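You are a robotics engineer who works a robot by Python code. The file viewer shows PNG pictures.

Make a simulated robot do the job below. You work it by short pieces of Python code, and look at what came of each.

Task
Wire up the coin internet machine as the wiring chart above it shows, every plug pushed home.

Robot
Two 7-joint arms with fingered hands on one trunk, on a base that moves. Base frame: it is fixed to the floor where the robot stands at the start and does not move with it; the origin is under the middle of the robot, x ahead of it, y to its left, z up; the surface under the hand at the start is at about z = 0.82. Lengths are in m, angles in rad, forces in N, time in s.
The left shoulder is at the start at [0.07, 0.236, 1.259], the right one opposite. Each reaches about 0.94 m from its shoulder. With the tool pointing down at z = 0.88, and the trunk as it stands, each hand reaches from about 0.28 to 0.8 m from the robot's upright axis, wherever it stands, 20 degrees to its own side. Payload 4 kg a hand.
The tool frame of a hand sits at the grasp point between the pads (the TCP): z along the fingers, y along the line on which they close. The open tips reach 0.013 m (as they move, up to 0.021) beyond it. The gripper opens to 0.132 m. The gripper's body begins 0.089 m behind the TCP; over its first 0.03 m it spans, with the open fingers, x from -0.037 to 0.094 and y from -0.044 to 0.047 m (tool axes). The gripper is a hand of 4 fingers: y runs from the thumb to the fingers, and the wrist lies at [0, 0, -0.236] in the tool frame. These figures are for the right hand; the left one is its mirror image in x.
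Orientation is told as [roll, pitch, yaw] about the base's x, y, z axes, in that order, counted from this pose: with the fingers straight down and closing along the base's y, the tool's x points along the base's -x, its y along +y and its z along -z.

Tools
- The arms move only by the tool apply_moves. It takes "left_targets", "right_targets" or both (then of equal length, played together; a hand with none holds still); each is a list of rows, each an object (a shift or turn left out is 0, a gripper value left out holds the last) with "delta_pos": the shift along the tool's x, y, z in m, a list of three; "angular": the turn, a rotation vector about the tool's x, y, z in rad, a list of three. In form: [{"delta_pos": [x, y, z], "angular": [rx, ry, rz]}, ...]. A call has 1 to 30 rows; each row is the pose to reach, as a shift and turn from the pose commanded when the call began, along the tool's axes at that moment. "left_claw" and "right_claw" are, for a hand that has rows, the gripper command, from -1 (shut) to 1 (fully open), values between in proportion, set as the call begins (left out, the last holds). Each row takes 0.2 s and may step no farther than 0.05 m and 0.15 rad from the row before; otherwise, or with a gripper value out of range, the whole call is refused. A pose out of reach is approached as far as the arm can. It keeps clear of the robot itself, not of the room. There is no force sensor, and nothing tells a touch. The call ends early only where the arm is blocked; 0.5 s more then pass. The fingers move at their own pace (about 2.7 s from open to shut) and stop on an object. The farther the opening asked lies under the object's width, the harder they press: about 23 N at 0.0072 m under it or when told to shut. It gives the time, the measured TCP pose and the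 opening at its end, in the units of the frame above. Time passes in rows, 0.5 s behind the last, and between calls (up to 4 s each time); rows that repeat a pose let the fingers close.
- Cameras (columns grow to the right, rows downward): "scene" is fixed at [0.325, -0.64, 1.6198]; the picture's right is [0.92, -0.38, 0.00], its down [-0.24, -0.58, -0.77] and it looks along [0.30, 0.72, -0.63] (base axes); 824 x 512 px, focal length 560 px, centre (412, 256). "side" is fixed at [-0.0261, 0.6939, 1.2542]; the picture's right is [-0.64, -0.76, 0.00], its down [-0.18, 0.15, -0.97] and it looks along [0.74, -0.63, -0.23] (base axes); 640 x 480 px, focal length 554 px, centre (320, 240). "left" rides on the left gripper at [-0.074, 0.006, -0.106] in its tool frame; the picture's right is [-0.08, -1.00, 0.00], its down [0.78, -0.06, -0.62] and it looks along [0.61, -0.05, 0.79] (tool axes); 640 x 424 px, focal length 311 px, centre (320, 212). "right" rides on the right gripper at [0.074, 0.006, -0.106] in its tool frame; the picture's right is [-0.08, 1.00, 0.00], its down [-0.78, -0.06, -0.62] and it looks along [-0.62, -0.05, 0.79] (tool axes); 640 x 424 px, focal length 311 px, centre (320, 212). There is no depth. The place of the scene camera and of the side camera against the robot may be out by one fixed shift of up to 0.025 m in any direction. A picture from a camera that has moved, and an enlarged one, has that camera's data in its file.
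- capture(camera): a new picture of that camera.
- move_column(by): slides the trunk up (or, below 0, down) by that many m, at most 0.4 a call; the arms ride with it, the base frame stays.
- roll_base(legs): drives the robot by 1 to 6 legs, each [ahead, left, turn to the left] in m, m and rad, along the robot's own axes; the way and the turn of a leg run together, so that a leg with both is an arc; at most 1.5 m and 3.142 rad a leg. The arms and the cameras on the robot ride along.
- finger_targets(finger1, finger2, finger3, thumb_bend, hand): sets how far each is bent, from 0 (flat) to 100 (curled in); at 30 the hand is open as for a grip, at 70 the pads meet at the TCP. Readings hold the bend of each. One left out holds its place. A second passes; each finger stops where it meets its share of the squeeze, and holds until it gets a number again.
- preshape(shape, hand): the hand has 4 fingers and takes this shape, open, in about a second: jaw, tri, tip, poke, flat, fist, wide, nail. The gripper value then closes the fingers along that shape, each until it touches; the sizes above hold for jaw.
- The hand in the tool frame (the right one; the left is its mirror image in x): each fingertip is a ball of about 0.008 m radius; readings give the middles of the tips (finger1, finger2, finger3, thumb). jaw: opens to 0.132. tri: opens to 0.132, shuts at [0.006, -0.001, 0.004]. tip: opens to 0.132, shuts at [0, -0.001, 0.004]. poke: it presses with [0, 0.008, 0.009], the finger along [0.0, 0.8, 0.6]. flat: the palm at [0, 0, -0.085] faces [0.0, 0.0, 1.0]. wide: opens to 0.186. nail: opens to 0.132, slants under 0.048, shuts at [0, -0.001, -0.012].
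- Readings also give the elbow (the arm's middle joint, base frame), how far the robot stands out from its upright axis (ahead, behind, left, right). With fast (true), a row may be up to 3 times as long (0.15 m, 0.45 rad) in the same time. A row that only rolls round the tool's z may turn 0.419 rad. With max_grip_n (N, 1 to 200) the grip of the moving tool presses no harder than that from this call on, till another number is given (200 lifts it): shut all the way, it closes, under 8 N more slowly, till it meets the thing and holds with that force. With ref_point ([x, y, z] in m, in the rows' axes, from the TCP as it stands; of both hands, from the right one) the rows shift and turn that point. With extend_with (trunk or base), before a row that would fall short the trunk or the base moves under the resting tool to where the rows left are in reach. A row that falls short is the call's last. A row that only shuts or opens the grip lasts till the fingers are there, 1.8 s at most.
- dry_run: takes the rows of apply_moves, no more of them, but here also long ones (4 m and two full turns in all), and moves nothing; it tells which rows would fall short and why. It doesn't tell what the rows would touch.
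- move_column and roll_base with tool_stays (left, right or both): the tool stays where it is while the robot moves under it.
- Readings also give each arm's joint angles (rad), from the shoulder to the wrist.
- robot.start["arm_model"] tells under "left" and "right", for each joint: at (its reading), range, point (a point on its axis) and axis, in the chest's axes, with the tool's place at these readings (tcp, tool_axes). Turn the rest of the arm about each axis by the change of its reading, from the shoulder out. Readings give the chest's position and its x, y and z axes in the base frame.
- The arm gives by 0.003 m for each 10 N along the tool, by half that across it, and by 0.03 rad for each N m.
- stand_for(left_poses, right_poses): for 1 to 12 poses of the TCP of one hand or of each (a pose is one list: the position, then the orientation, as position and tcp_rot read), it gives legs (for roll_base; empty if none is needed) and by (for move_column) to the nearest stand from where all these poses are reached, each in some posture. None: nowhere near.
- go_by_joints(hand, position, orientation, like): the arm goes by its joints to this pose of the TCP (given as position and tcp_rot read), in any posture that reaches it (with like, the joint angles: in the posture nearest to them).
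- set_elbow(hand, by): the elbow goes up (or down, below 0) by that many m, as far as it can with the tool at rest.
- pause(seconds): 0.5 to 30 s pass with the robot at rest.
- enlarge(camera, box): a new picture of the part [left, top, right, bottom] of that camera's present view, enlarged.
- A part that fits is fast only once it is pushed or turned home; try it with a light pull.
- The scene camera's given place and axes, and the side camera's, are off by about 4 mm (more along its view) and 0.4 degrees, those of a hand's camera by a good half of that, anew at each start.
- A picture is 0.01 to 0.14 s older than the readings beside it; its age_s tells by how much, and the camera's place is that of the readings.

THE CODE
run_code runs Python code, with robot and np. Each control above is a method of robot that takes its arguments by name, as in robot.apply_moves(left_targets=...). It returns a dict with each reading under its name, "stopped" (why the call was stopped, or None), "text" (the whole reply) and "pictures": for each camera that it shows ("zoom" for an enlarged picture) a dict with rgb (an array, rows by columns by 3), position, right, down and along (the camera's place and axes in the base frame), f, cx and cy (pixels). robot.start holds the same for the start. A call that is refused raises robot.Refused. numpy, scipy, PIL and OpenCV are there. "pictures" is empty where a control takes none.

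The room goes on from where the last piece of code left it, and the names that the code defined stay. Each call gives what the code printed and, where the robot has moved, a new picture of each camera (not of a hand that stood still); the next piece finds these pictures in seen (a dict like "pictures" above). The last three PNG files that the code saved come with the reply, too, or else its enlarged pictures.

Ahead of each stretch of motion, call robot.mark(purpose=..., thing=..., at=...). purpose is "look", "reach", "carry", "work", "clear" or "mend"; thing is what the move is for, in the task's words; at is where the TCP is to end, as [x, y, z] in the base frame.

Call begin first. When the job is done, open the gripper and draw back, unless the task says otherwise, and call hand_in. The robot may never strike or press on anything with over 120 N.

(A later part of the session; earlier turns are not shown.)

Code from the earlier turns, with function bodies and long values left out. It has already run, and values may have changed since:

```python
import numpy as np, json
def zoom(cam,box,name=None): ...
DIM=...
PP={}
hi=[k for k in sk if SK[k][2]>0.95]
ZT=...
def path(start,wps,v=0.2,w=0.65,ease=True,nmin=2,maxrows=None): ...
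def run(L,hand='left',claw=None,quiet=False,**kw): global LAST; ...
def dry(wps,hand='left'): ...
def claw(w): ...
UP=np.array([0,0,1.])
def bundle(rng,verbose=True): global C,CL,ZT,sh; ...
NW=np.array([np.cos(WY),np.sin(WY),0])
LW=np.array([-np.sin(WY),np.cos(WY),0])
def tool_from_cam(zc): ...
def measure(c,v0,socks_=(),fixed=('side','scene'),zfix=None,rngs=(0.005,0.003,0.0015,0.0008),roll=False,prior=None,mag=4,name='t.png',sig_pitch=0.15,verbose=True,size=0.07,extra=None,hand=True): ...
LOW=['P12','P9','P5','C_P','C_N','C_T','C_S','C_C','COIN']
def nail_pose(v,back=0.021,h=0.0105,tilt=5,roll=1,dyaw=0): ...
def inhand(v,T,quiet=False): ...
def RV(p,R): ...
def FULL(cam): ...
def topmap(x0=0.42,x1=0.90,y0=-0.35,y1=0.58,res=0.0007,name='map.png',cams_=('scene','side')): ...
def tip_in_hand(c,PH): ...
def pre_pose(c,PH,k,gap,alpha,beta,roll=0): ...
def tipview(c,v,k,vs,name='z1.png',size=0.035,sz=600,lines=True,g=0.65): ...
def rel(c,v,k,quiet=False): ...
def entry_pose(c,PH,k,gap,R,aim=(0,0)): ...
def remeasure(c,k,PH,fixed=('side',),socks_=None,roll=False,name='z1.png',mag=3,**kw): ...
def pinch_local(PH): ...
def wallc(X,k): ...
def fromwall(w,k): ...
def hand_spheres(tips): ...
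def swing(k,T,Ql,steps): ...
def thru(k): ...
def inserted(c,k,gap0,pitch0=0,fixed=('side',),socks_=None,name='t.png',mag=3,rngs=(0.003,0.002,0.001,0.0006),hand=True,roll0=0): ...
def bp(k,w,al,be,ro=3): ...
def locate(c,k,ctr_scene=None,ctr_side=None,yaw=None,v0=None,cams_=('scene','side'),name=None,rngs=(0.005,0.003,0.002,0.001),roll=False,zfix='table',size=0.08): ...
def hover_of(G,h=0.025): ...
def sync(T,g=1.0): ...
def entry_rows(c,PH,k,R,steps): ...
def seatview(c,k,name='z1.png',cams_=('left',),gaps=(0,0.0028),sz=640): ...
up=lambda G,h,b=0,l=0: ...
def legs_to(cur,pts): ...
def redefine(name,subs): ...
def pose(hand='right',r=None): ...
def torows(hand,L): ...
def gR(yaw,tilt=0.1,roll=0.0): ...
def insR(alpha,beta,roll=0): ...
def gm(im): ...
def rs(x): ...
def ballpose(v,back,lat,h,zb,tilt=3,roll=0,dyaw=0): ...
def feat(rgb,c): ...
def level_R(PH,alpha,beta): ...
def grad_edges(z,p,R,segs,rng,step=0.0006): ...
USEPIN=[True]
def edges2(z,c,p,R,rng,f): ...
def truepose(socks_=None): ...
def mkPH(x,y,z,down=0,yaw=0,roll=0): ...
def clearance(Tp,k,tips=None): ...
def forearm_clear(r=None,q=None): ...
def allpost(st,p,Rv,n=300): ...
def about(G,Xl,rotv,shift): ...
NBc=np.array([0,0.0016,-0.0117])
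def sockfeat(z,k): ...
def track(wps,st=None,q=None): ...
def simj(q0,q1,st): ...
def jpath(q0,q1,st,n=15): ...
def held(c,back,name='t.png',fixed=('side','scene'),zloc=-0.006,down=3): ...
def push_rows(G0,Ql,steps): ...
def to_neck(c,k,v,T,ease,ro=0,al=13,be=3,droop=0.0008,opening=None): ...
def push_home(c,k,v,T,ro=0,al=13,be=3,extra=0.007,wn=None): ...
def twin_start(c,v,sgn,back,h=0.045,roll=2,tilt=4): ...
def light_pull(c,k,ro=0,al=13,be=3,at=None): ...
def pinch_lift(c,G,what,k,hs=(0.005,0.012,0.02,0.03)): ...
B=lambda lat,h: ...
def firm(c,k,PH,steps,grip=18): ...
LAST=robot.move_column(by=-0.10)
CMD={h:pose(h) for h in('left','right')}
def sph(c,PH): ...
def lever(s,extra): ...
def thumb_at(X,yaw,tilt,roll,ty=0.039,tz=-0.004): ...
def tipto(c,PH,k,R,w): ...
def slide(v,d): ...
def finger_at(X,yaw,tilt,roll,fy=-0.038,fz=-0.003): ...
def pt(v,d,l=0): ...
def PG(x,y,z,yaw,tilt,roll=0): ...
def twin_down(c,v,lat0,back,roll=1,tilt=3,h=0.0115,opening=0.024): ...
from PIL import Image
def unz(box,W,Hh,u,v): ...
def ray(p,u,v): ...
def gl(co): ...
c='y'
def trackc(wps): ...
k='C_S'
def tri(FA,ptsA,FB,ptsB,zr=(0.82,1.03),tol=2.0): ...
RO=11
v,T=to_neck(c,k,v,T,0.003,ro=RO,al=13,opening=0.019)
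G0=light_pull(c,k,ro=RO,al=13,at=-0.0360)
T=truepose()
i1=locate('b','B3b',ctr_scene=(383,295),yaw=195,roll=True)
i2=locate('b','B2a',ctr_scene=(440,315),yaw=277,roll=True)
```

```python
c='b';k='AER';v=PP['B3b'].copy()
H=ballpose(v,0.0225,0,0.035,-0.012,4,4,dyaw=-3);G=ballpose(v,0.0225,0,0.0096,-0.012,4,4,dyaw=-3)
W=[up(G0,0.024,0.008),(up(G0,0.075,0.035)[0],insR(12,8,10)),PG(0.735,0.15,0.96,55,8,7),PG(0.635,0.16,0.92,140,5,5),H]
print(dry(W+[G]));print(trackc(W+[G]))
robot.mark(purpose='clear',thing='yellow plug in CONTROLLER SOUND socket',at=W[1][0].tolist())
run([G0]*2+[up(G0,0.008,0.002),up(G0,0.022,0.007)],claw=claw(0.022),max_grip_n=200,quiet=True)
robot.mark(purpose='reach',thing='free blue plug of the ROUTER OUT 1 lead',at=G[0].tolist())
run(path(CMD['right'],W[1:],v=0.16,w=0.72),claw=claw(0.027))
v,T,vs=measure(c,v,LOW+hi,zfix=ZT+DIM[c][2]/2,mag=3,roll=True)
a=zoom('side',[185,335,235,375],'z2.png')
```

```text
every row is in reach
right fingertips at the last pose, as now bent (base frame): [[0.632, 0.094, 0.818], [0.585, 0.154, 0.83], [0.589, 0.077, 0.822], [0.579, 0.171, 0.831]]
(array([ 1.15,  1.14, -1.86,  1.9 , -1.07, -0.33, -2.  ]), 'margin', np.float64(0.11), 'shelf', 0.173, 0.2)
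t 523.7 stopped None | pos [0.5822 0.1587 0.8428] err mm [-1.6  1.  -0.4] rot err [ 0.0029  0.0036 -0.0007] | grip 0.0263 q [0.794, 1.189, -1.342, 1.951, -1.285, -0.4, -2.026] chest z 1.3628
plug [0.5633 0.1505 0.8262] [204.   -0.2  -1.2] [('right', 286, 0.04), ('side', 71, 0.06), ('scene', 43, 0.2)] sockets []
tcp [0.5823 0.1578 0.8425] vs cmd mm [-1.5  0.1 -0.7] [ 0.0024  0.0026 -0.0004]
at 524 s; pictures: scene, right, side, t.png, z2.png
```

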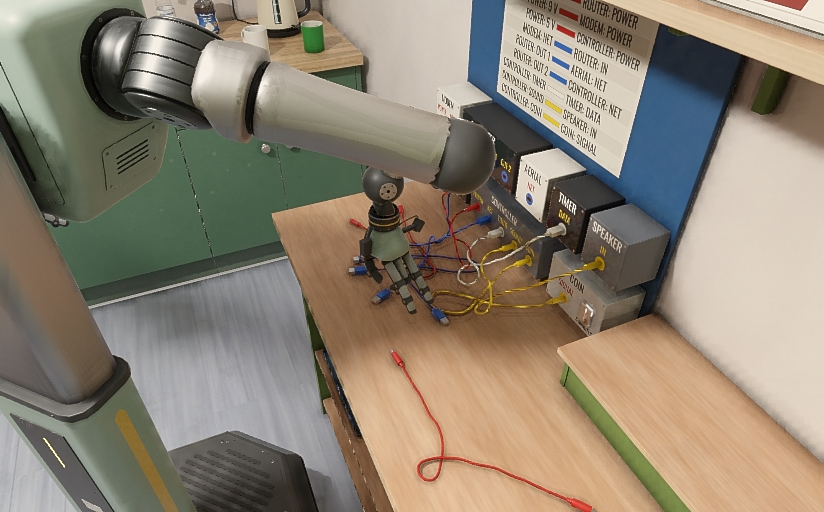

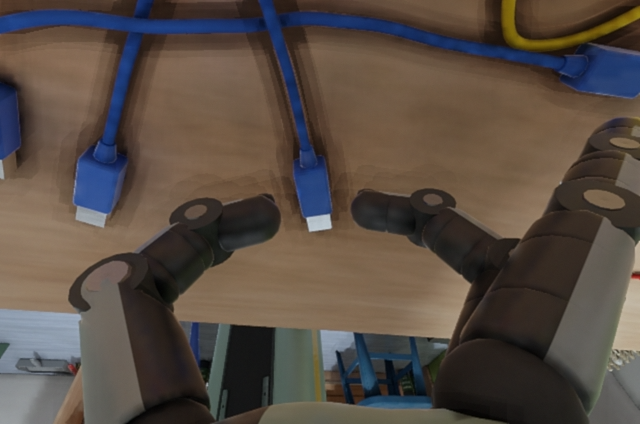

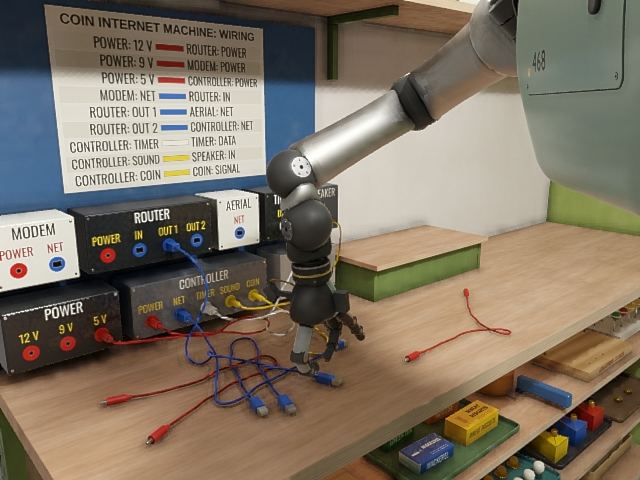

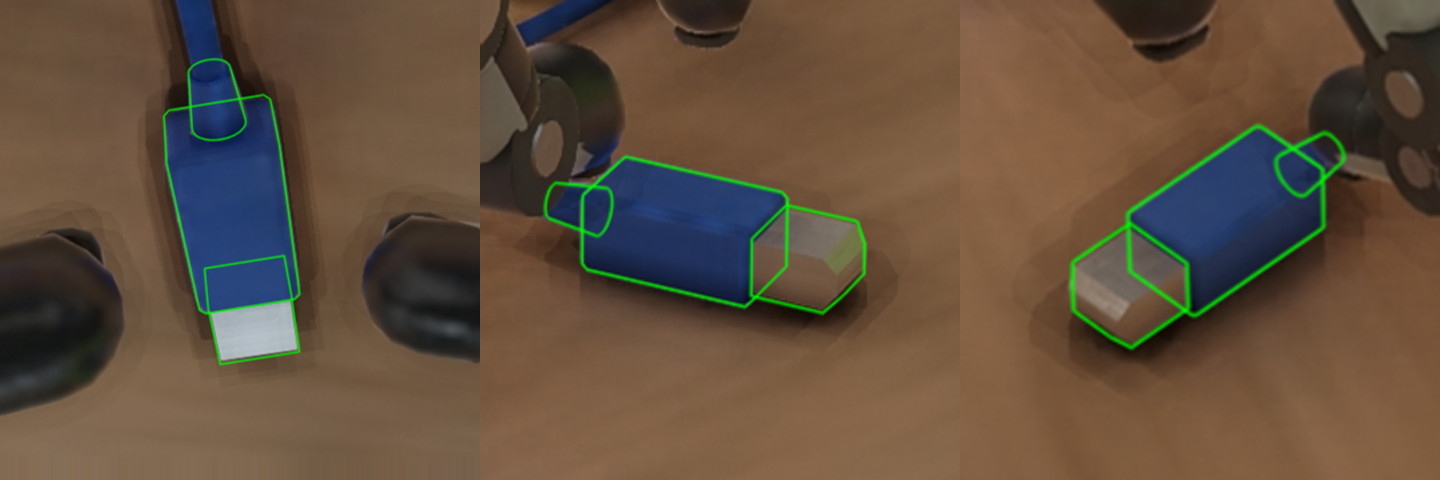

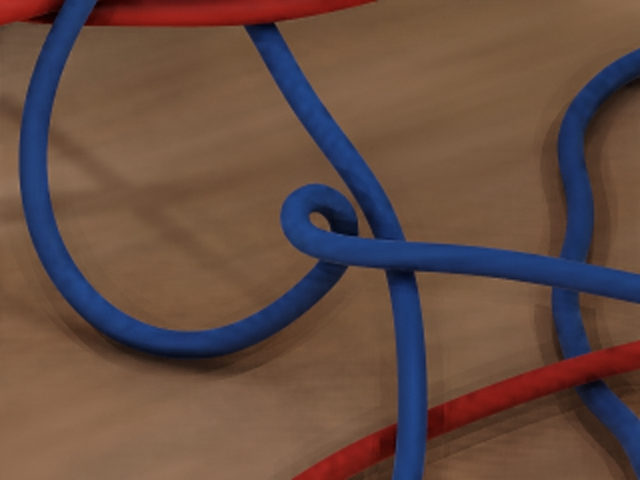

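```python
sync(T,0.7);v[4]=0;v[5]=0
G=ballpose(v,0.0225,0,0.0096,-0.012,4,3,dyaw=-2)
run(path(CMD['right'],[G],v=0.04,nmin=4))
pinch_lift(c,G,'blue plug',k)
v,T,PH=held(c,0.0225)
```

```text
t 525.3 stopped None | pos [0.5813 0.1598 0.8188] err mm [-2.4  1.9  1. ] rot err [ 0.0002 -0.0018  0.0007] | grip 0.027 q [0.754, 1.169, -1.358, 1.895, -1.204, -0.419, -2.103] chest z 1.3628
t 528.2 stopped None | pos [0.5838 0.1594 0.8492] err mm [0.1 1.5 1.4] rot err [ 0.0028 -0.0029  0.0035] | grip 0.0103 q [0.792, 1.208, -1.328, 1.97, -1.278, -0.391, -2.047] chest z 1.3628
[[0.0232, 0.0828, 0.0013], [-0.0001, 0.012, -0.0116], [-0.0232, 0.0825, 0.0027], [0.0002, -0.017, -0.0118]] [22.0, 73.0, 22.0, 55.0]
plug [0.5625 0.152  0.8567] [-155.6    0.    -1.7] [('right', 277, 0.06), ('side', 42, 0.12), ('scene', 49, 0.23)] sockets []
tcp [0.5835 0.1594 0.8493] vs cmd mm [-0.2  1.5  1.5] [ 0.0023 -0.0028  0.0029]
in hand: shoulder [22.6  0.7 -6. ] axis at pinch (y,z) mm [ 1.6 -7.6] nose-down 3.9 yaw(to fingers) -2.2
at 528 s; pictures: scene, right, side, t.png
```

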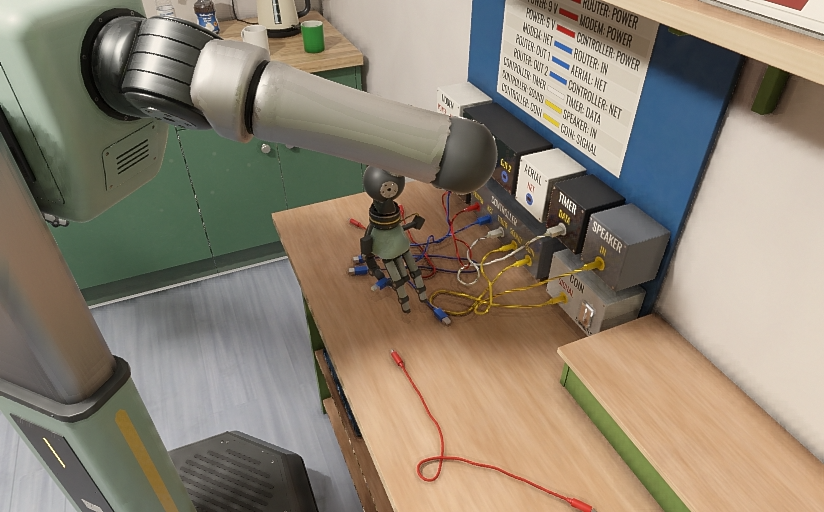

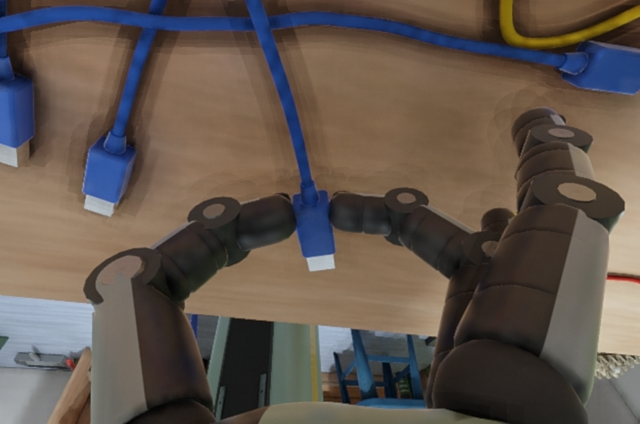

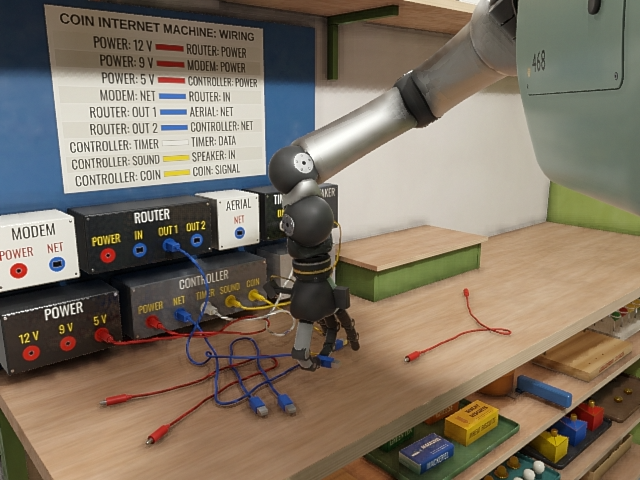

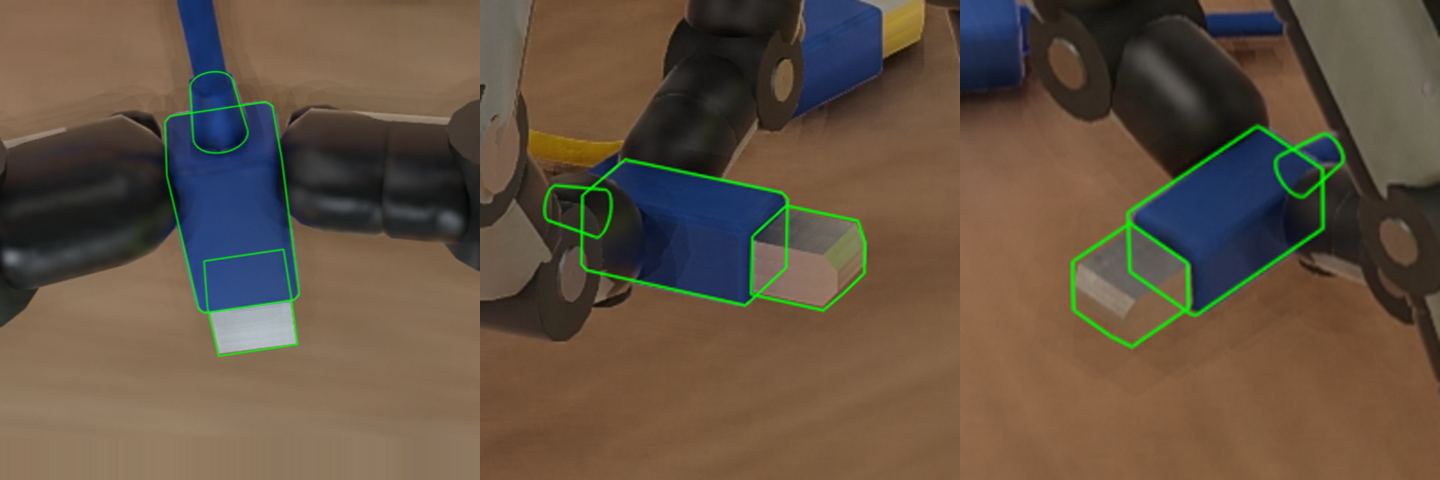

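```python
W=[PG(0.585,0.185,0.925,165,8,3),PG(0.61,0.2,0.995,105,10,3),PG(0.67,0.17,1.025,45,10,3),PG(0.735,0.135,1.02,15,8,3)]
print(dry(W));print(trackc(W))
run(path(CMD['right'],W,v=0.14,w=0.62),claw=-1,max_grip_n=8);print(forearm_clear()[1])
v,T,PH=held(c,0.0225)
```

```text
every row is in reach
right fingertips at the last pose, as now bent (base frame): [[0.691, 0.211, 1.021], [0.73, 0.147, 1.033], [0.735, 0.222, 1.027], [0.737, 0.119, 1.032]]
(array([ 1.57,  1.5 , -1.68,  1.94, -1.35, -0.12,  0.97]), 'margin', np.float64(0.11), 'shelf', 0.123, 0.123)
t 534.4 stopped None | pos [0.7344 0.1369 1.0204] err mm [-0.6  1.9  0.4] rot err [-0.0004 -0.0017 -0.0006] | grip 0.0094 q [1.033, 1.506, -1.108, 1.95, -1.391, -0.145, 0.963] chest z 1.363
0.12164131404828842
plug [0.756  0.1389 1.031 ] [16.6 -5.7 -1.7] [('right', 283, 0.05), ('side', 38, 0.09), ('scene', 37, 0.16)] sockets ['C_C', 'COIN', 'RT_O2', 'AER']
tcp [0.7353 0.1349 1.0211] vs cmd mm [ 0.3 -0.1  1.1] [-0.0005 -0.0014 -0.0008]
in hand: shoulder [22.2  0.9 -6.9] axis at pinch (y,z) mm [ 1.6 -7.9] nose-down 2.4 yaw(to fingers) -1.9
at 534 s; pictures: scene, right, side, t.png
```

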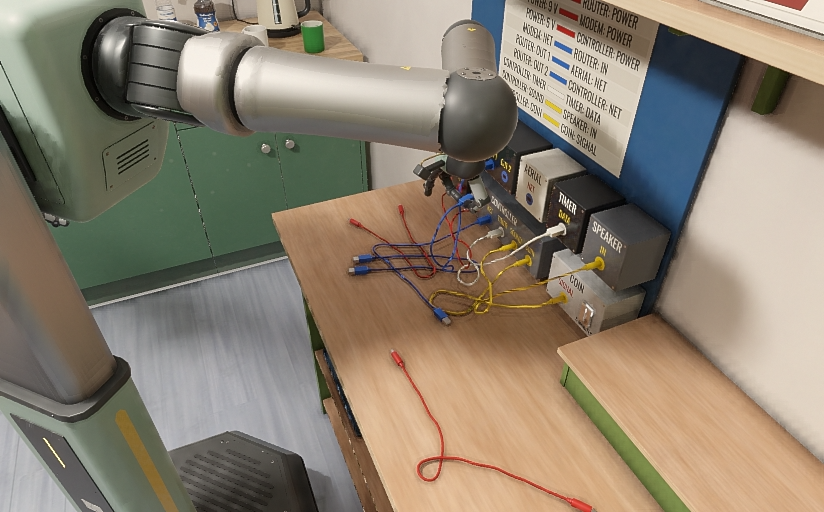

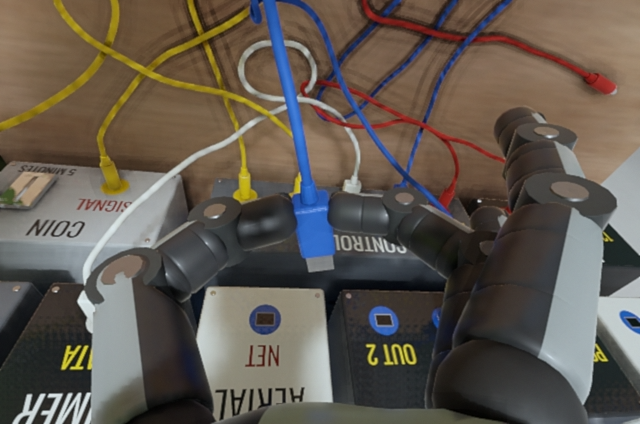

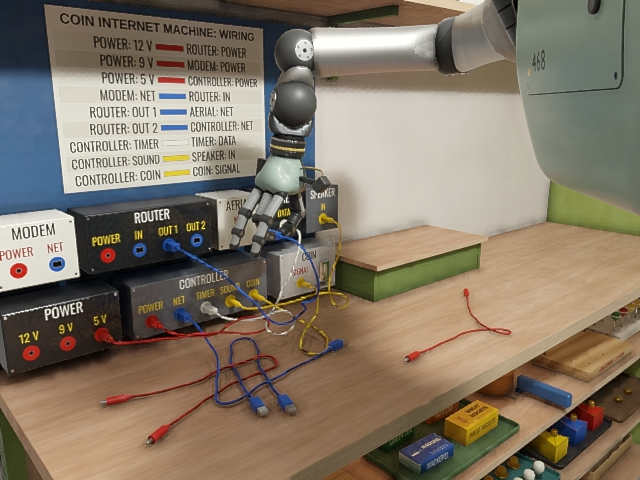

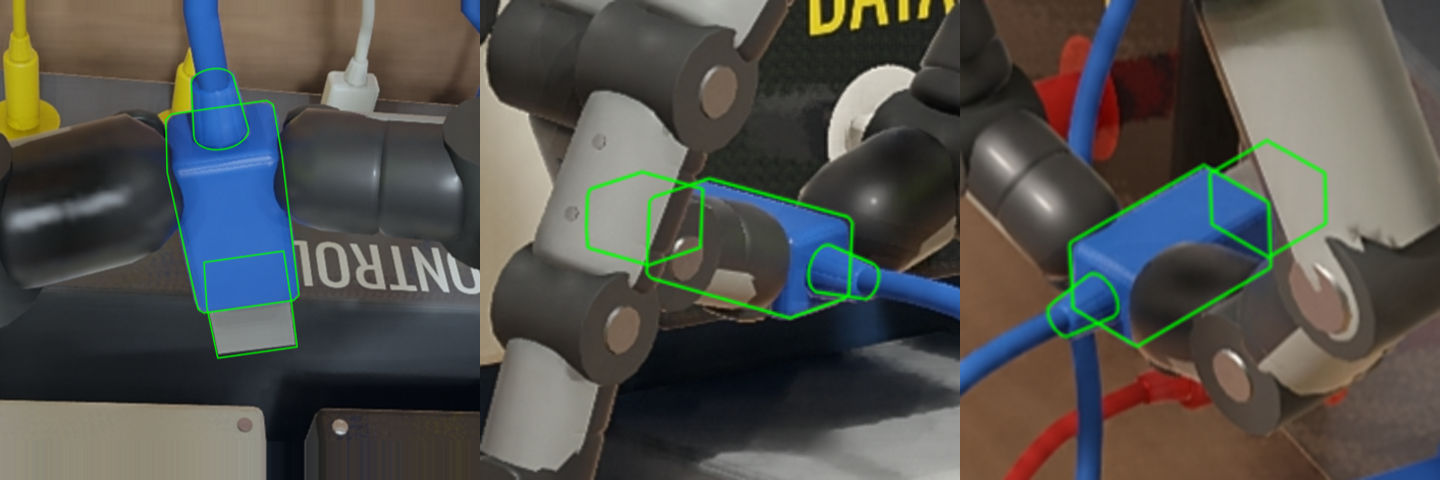

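```python
Rk,RO=level_R(PH,4,1);PRE=entry_pose(c,PH,k,0.009,Rk);print(RO,clearance(PRE,k),clearance(entry_pose(c,PH,k,-0.004,Rk),k))
W=[(PRE[0]-NW*0.035+UP*0.006+LW*0.003,insR(5,5,RO)),PRE];print(dry(W));print(trackc(W))
run(path(CMD['right'],W,v=0.09));print(forearm_clear()[1])
v,T,PH=remeasure(c,k,PH,fixed=('side','scene'),roll=True)
```

```text
4.562232660958989 (0.0132, 5) (0.0002, 5)
every row is in reach
right fingertips at the last pose, as now bent (base frame): [[0.806, 0.199, 1.001], [0.83, 0.132, 1.011], [0.852, 0.2, 1.004], [0.831, 0.105, 1.01]]
(array([ 1.23,  1.34, -1.3 ,  1.42, -1.39, -0.07,  0.83]), 'margin', np.float64(0.07), 'shelf', 0.123, 0.129)
t 536.4 stopped None | pos [0.8325 0.1221 0.9987] err mm [0.3 1.6 0.5] rot err [ 0.0022  0.0007 -0.0042] | grip 0.0094 q [1.127, 1.342, -1.173, 1.428, -1.414, -0.086, 0.82] chest z 1.3657
0.12844384399577405
plug [0.8546 0.1198 1.0071] [ 3.7 -1.4  2.3] [('right', 255, 0.06), ('side', 30, 0.32), ('scene', 34, 0.17)] sockets ['C_T', 'C_S', 'C_C', 'COIN', 'AER']
tcp [0.8329 0.1205 0.999 ] vs cmd mm [0.7 0.1 0.8] [ 0.0018  0.0012 -0.0041]
in hand: shoulder [22.2  0.8 -6.6] axis at pinch (y,z) mm [ 1.5 -7.7] nose-down 2.7 yaw(to fingers) -1.8
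tip gap 8.3  tip off (left,up) -0.50 0.14 | axis hits wall at (left,up) -0.14 0.34 | shoulder gap 21.7 | nose-up 1.4 left 2.4 roll 2.3
at 536 s; pictures: scene, right, side, z1.png
```

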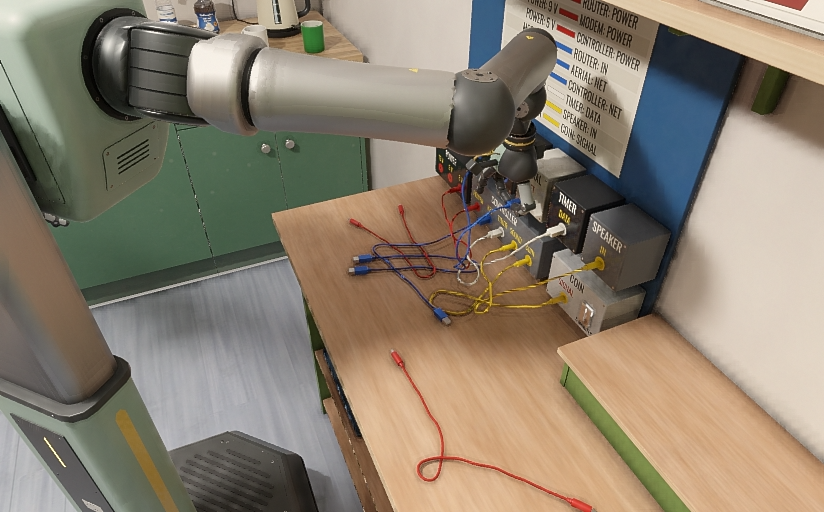

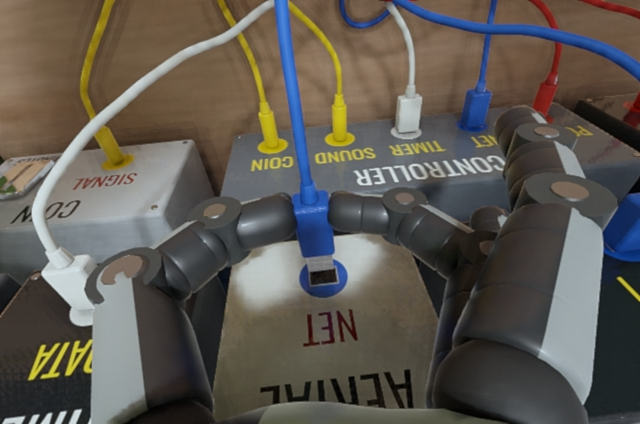

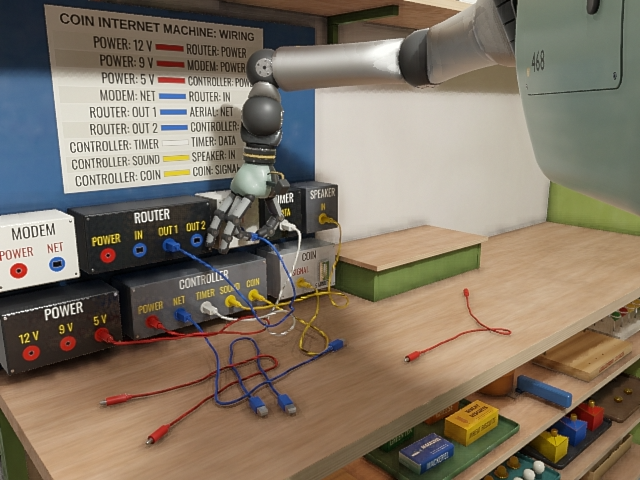

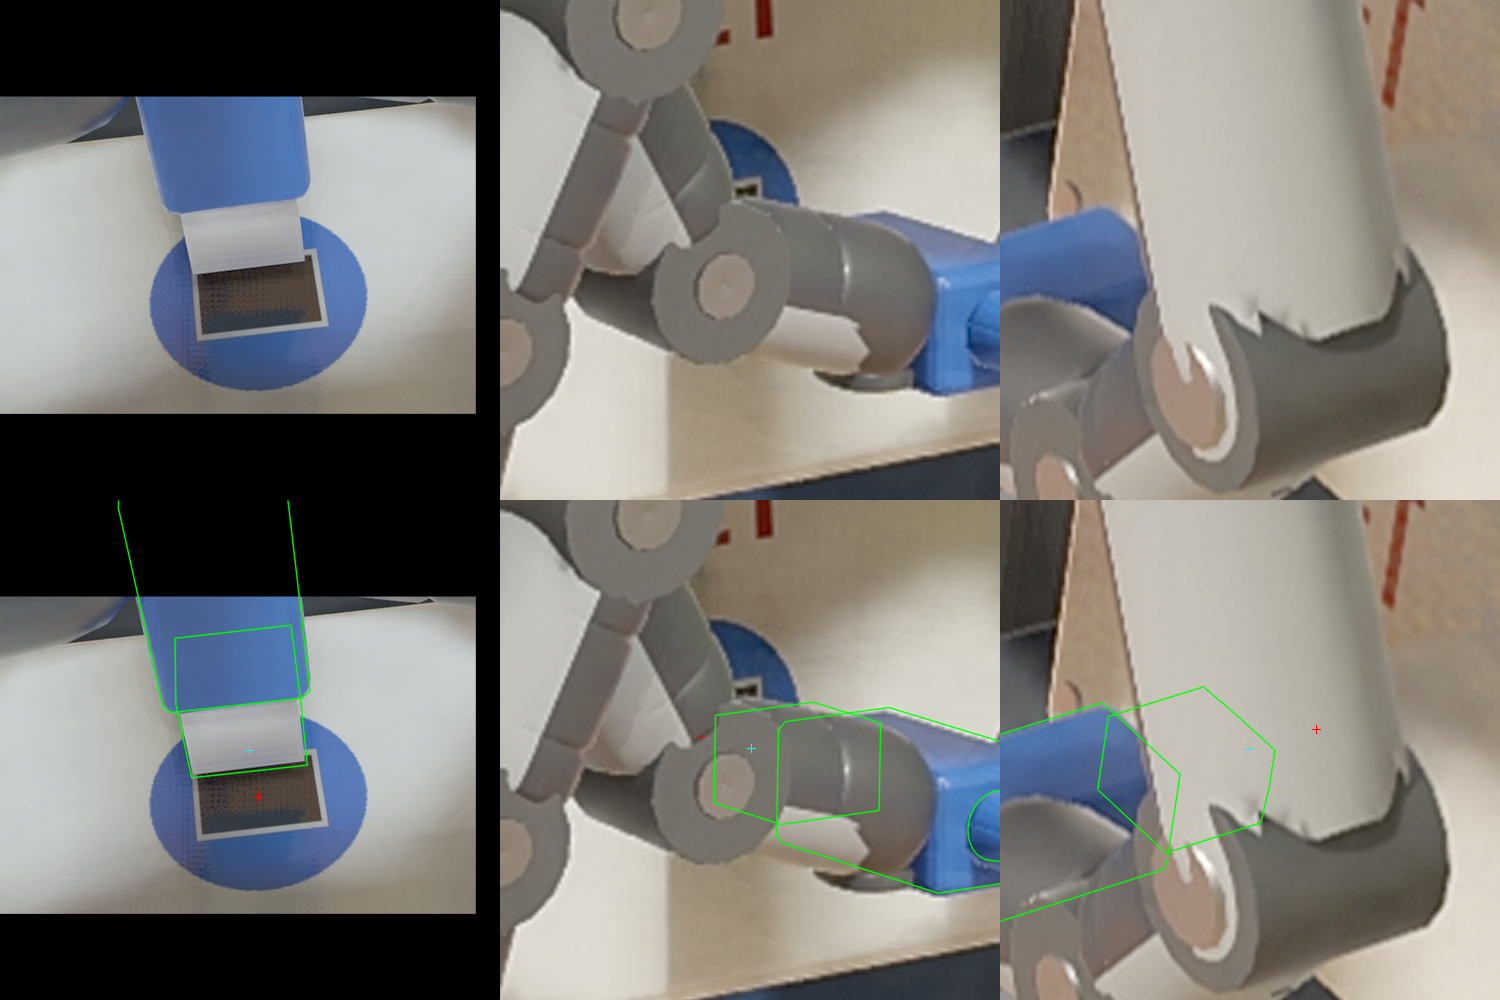

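```python
sync(T,0.7);RO=3.5
L=[tipto(c,PH,k,insR(4,b_,RO),w_) for b_,w_ in((1,[-0.005,-0.0001,0.0003]),(1,[-0.002,0,0.0003]),(1.2,[0.0003,0,0.0003]),(1.6,[0.002,0.0002,0.0005]),(2,[0.0035,0.0006,0.0008]))]
print([clearance(l,k) for l in L])
robot.mark(purpose='work',thing='feed the blue plug into AERIAL NET socket',at=L[-1][0].tolist());run(L)
USEPIN[0]=False
v,T,vs=inserted(c,k,0.0105,pitch0=1,fixed=('side','scene'),rngs=(0.002,0.001,0.0006));PH2=inhand(v,T)
```

```text
[(0.0093, 5), (0.0063, 5), (0.0042, 5), (0.003, 5), (0.002, 5)]
t 537.6 stopped None | pos [0.843  0.1216 1.0006] err mm [-1.6  0.7  1. ] rot err [ 0.0016  0.0028 -0.003 ] | grip 0.0094 q [1.152, 1.304, -1.176, 1.36, -1.445, -0.106, 0.771] chest z 1.3657
plug [0.8644 0.1204 1.0072] [ 4.2 -0.1 -0.2] [('right', 173, 0.09), ('side', 30, 0.21), ('scene', 33, 0.15)] sockets ['C_P', 'C_T', 'C_S', 'C_C', 'COIN']
tcp [0.8426 0.1208 0.9997] vs cmd mm [-2.  -0.1  0. ] [-0.0004  0.0011 -0.0032]
tip gap -1.6  tip off (left,up) -0.02 -0.02 | axis hits wall at (left,up) -0.10 -0.02 | shoulder gap 11.9 | nose-up 0.1 left 2.9 roll -0.2
in hand: shoulder [22.2  1.1 -6.2] axis at pinch (y,z) mm [ 1.6 -7.7] nose-down 3.9 yaw(to fingers) -1.1
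at 538 s; pictures: scene, right, side, t.png
```

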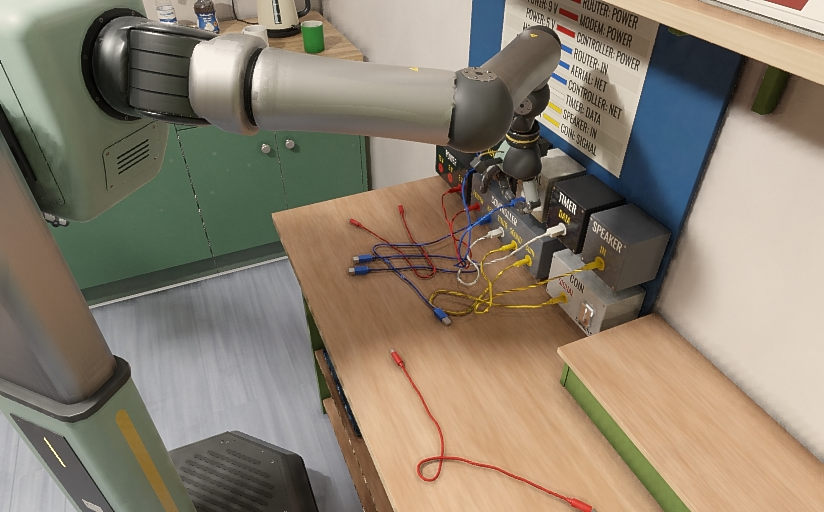

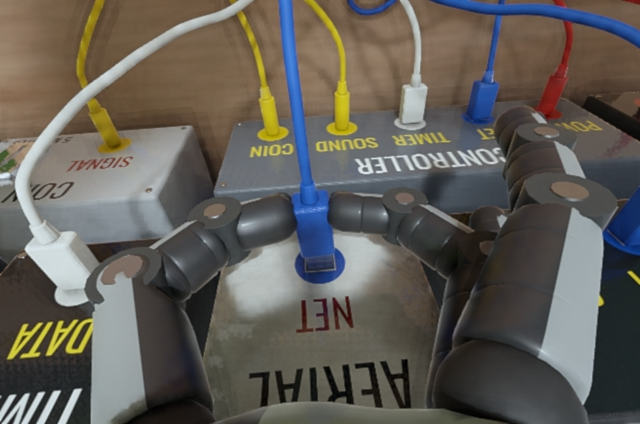

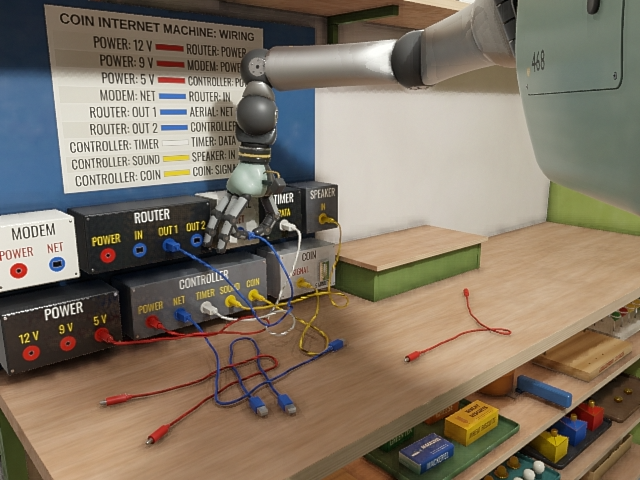

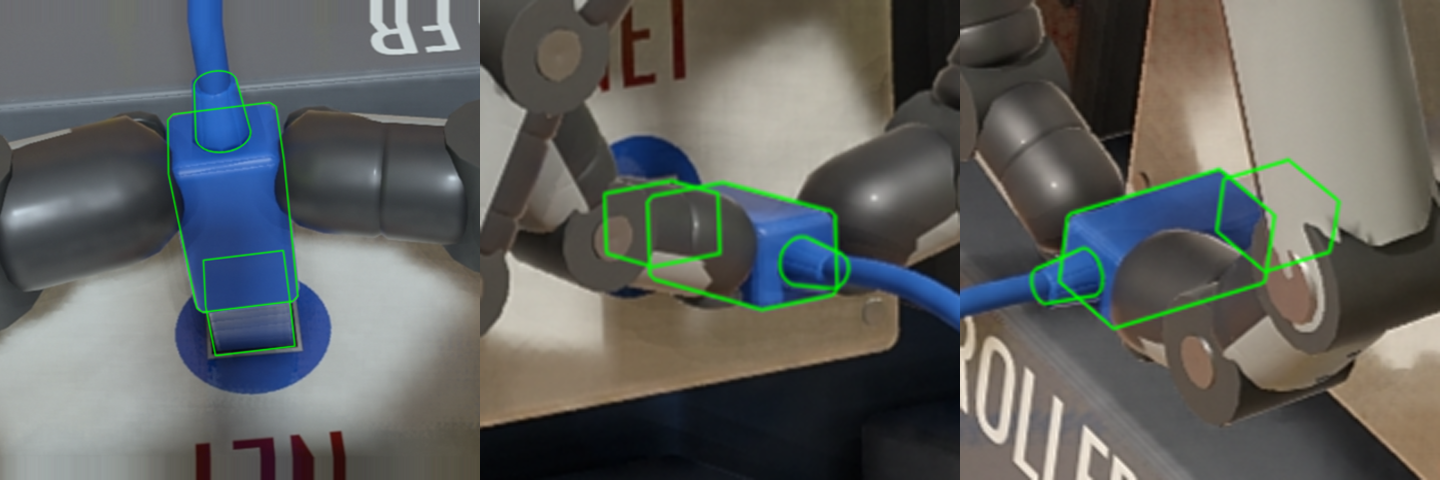

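```python
PH=PH2
firm(c,k,PH,[(0.0003,0.0005,0,0.3,0,0.5),(0.001,0.001,0,0.8,0,1.0),(0.0022,0.0014,0,1.4,0,1.7),(0.0035,0.0015,0,2,0,2.4),(0.005,0.0015,0,2.5,0,3),(0.0063,0.0015,0,3,0,3.5)],grip=18)
v,T,vs=inserted(c,k,0.0075,pitch0=1,fixed=('side','scene'),rngs=(0.003,0.002,0.001,0.0006));PH2=inhand(v,T);print(LAST['right_fingertips'])
```

```text
clear [1.5, 1.6, 1.4, 1.1, 0.5, -0.1]
t 539.2 stopped None | pos [0.8476 0.1218 1.0005] err mm [-3.6 -0.8  0.8] rot err [-0.0024 -0.0023 -0.0026] | grip 0.0087 q [1.136, 1.33, -1.178, 1.408, -1.391, -0.134, 0.724] chest z 1.3641
plug [0.8693 0.1206 1.0077] [ 5.3  0.7 -0.2] [('right', 137, 0.12), ('side', 31, 0.16), ('scene', 37, 0.19)] sockets ['C_P', 'C_T', 'C_S', 'C_C', 'COIN', 'TIM']
tcp [0.8481 0.1209 1.0001] vs cmd mm [-3.1 -1.7  0.5] [-0.0026 -0.0001 -0.0059]
tip gap -6.4  tip off (left,up) 0.35 0.22 | axis hits wall at (left,up) -0.10 0.29 | shoulder gap 7.1 | nose-up -0.7 left 4.0 roll -0.2
in hand: shoulder [21.8  2.3 -5. ] axis at pinch (y,z) mm [ 1.8 -7.9] nose-down 7.6 yaw(to fingers) 1.3
[[0.0232, 0.0782, 0.0049], [0.0002, 0.0106, -0.0113], [-0.0225, 0.0784, 0.0028], [0.0006, -0.0167, -0.0113]]
at 539 s; pictures: scene, right, side, t.png
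```

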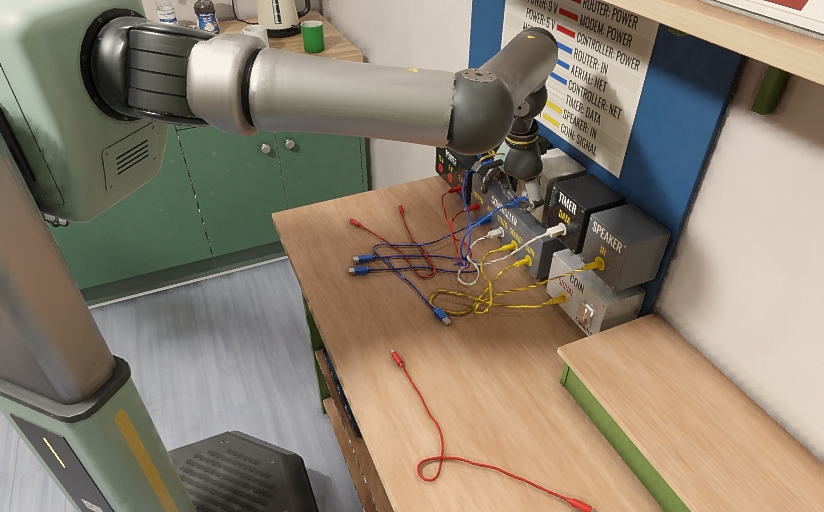

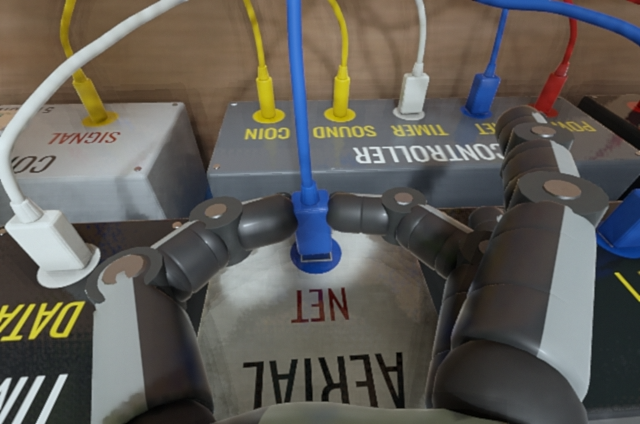

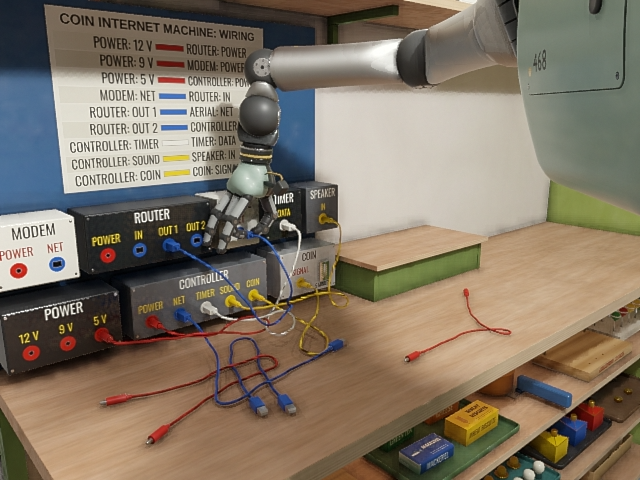

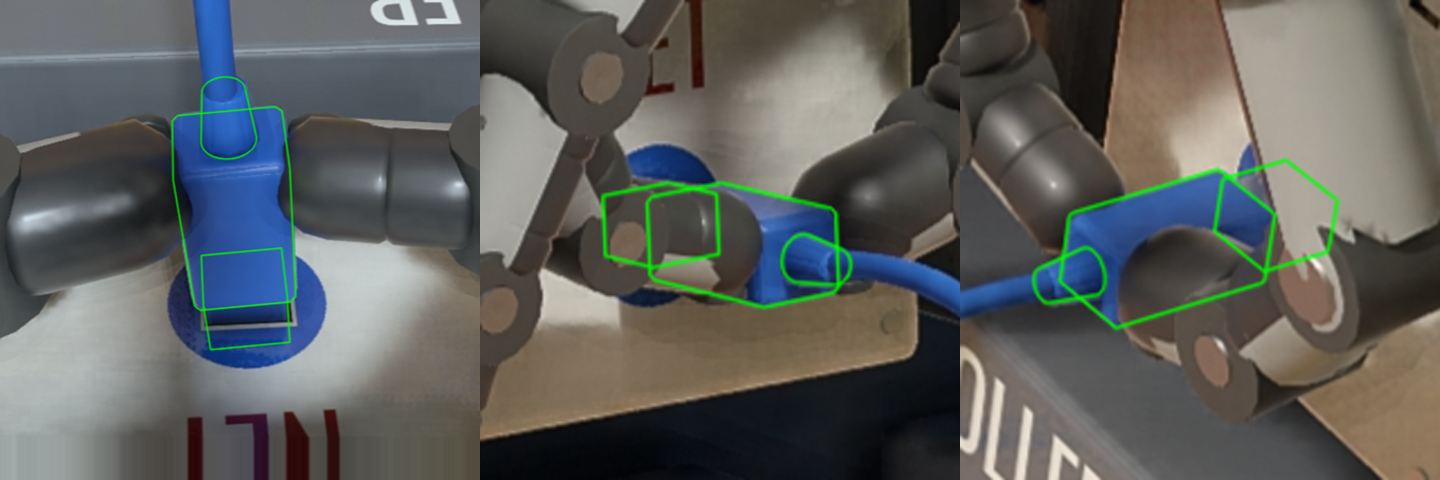

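```python
RO=2;v,T=to_neck(c,k,v,T,0.003,ro=RO,al=8,opening=0.021)
```

```text
t 542.3 stopped None | pos [0.8341 0.1218 0.9956] err mm [-1.   2.4 -0.1] rot err [ 0.0047 -0.0001  0.0008] | grip 0.0223 q [1.107, 1.358, -1.178, 1.504, -1.377, -0.169, 0.834] chest z 1.3637
plug [0.8698 0.1216 1.0074] [ 0.9 -0.9  1. ] [('right', 141, 0.09), ('side', 24, 0.18), ('scene', 23, 0.39)] sockets ['C_P', 'C_T', 'C_S', 'C_C', 'COIN', 'AER']
tcp [0.8347 0.1199 0.9955] vs cmd mm [-0.4  0.5 -0.3] [ 0.0023 -0.0024  0.0017]
tip gap -7.0  tip off (left,up) 0.27 0.35 | axis hits wall at (left,up) 0.31 0.25 | shoulder gap 6.5 | nose-up 0.9 left -0.4 roll 1.0
in hand: shoulder [36.4  0.6 -6.9] axis at pinch (y,z) mm [ -1.6 -11.5] nose-down 7.2 yaw(to fingers) 3.5
ball line [-43.2  -2.6  -0.3] neck [-41.7   0.6  -0.4]
at 542 s; pictures: scene, right, side, t.png
```

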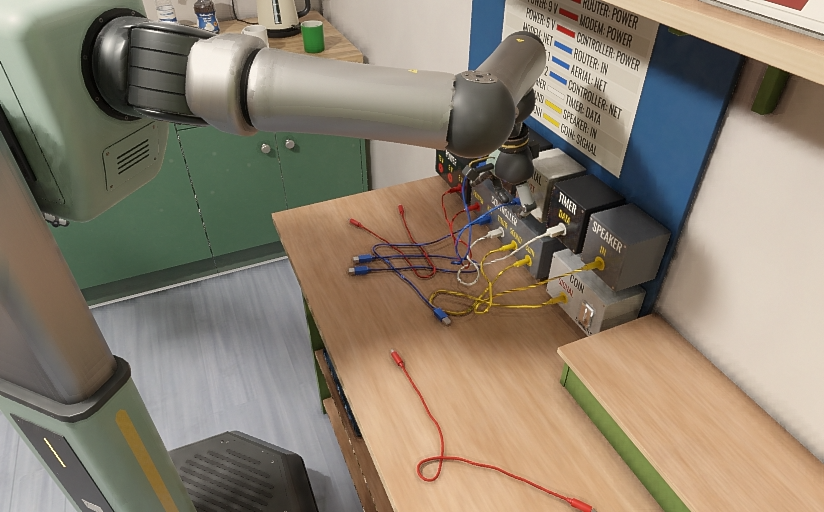

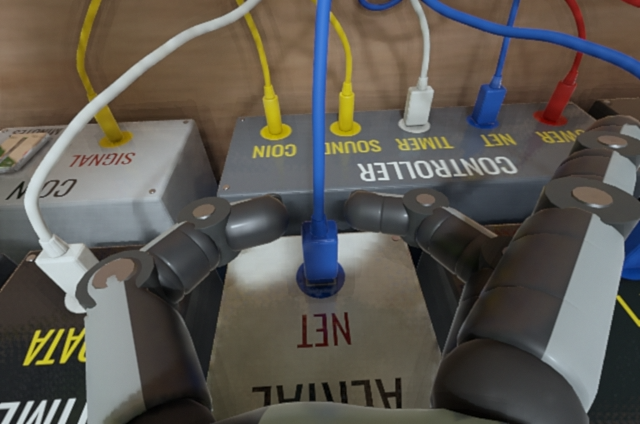

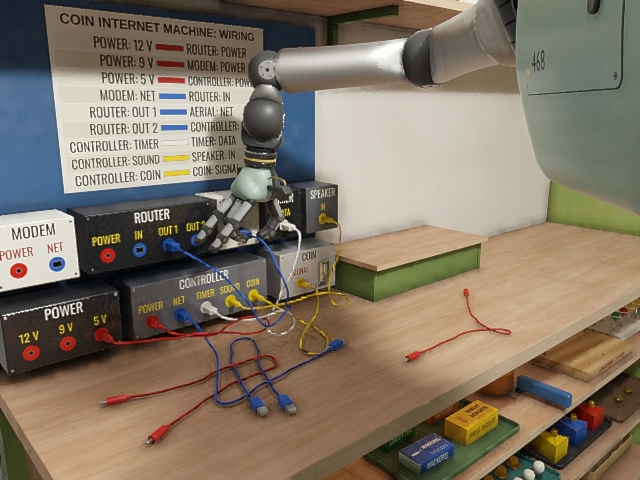

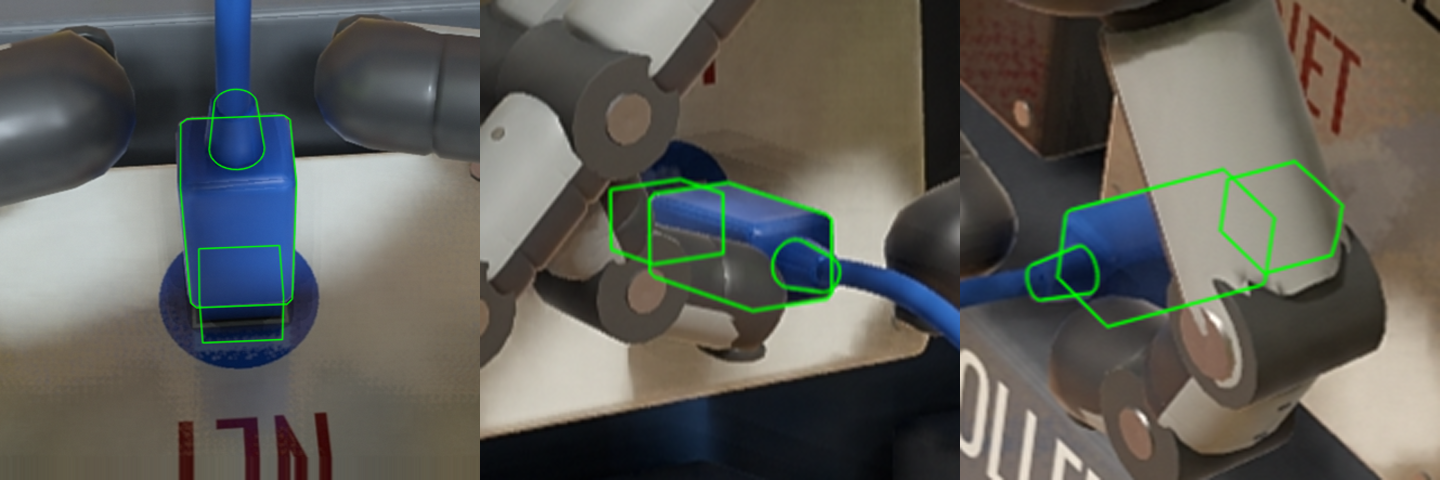

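```python
T=push_home(c,k,v,T,ro=RO,al=8,extra=0.0078);print(forearm_clear()[1])
```

```text
t 545.0 stopped None | pos [0.8417 0.1238 0.995 ] err mm [-8.7  0.9 -0.3] rot err [-0.0107  0.0068  0.0007] | grip 0.001 q [1.124, 1.316, -1.178, 1.428, -1.401, -0.178, 0.799] chest z 1.3641
right AER (array([ 0., -0.,  0.]), 52, 0.09)
ball line [-35.4  -0.4  -0.7] [[0.0231, 0.0792, 0.0031], [-0.0001, 0.0068, -0.0116], [-0.0231, 0.0784, 0.0033], [0.0001, -0.011, -0.0131]]
0.13424990396797828
at 545 s; pictures: scene, right, side, a.png
```

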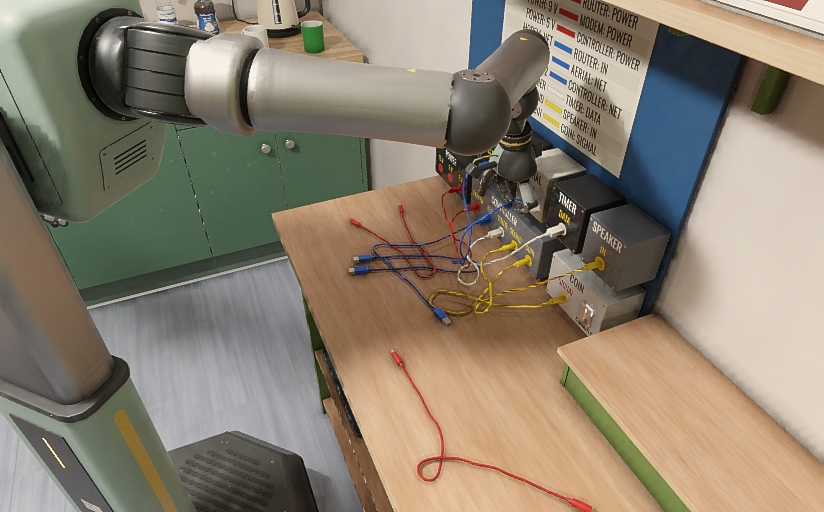

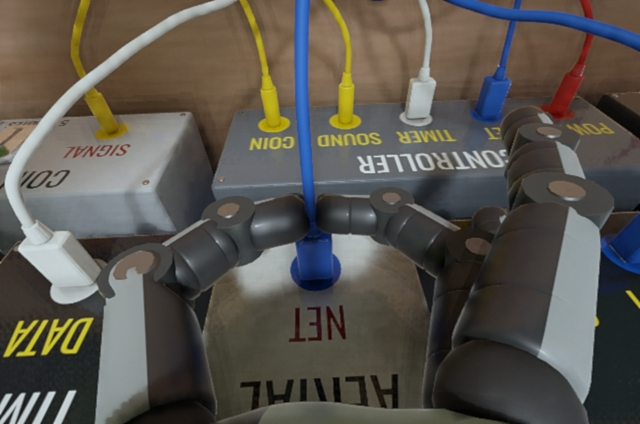

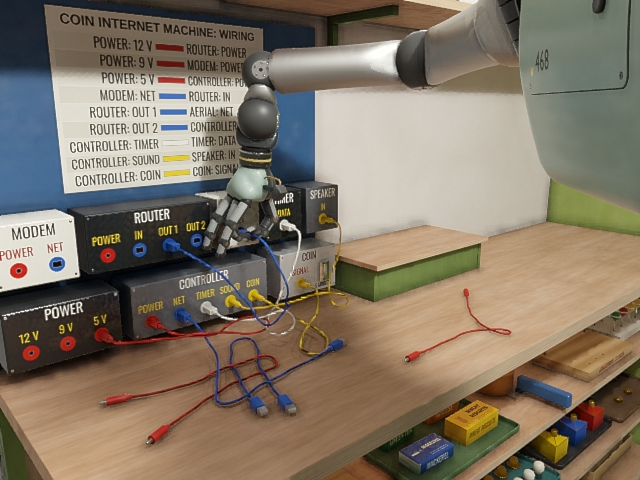

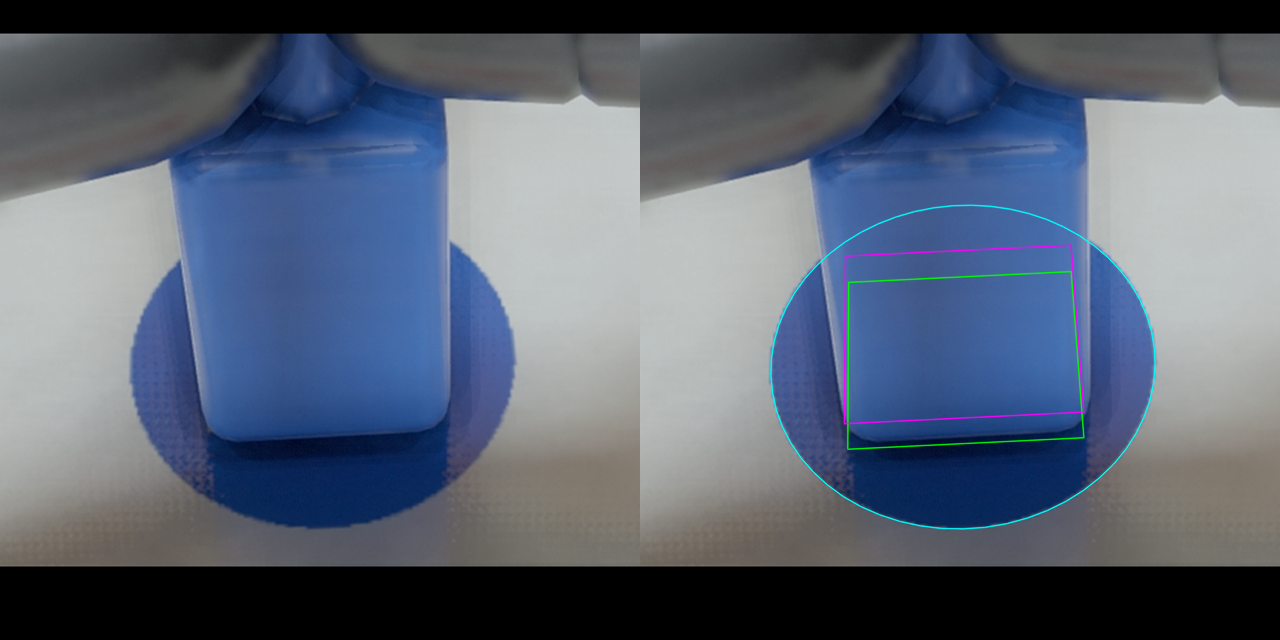

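```python
G0=light_pull(c,k,ro=RO,al=8,at=-0.0366)
seatview(c,k,'a.png');T=truepose();print(np.round(wallc(T[0]+T[1]@NBc,k)*1e3,1))
a=zoom('side',[230,255,370,360],'z2.png');a=zoom('scene',[400,220,580,332],'z1.png')
```

```text
right AER (array([-0.,  0., -0.]), 53, 0.08)
[-36.7   0.1  -0.2]
at 547 s; pictures: scene, side, a.png, z2.png, z1.png
```

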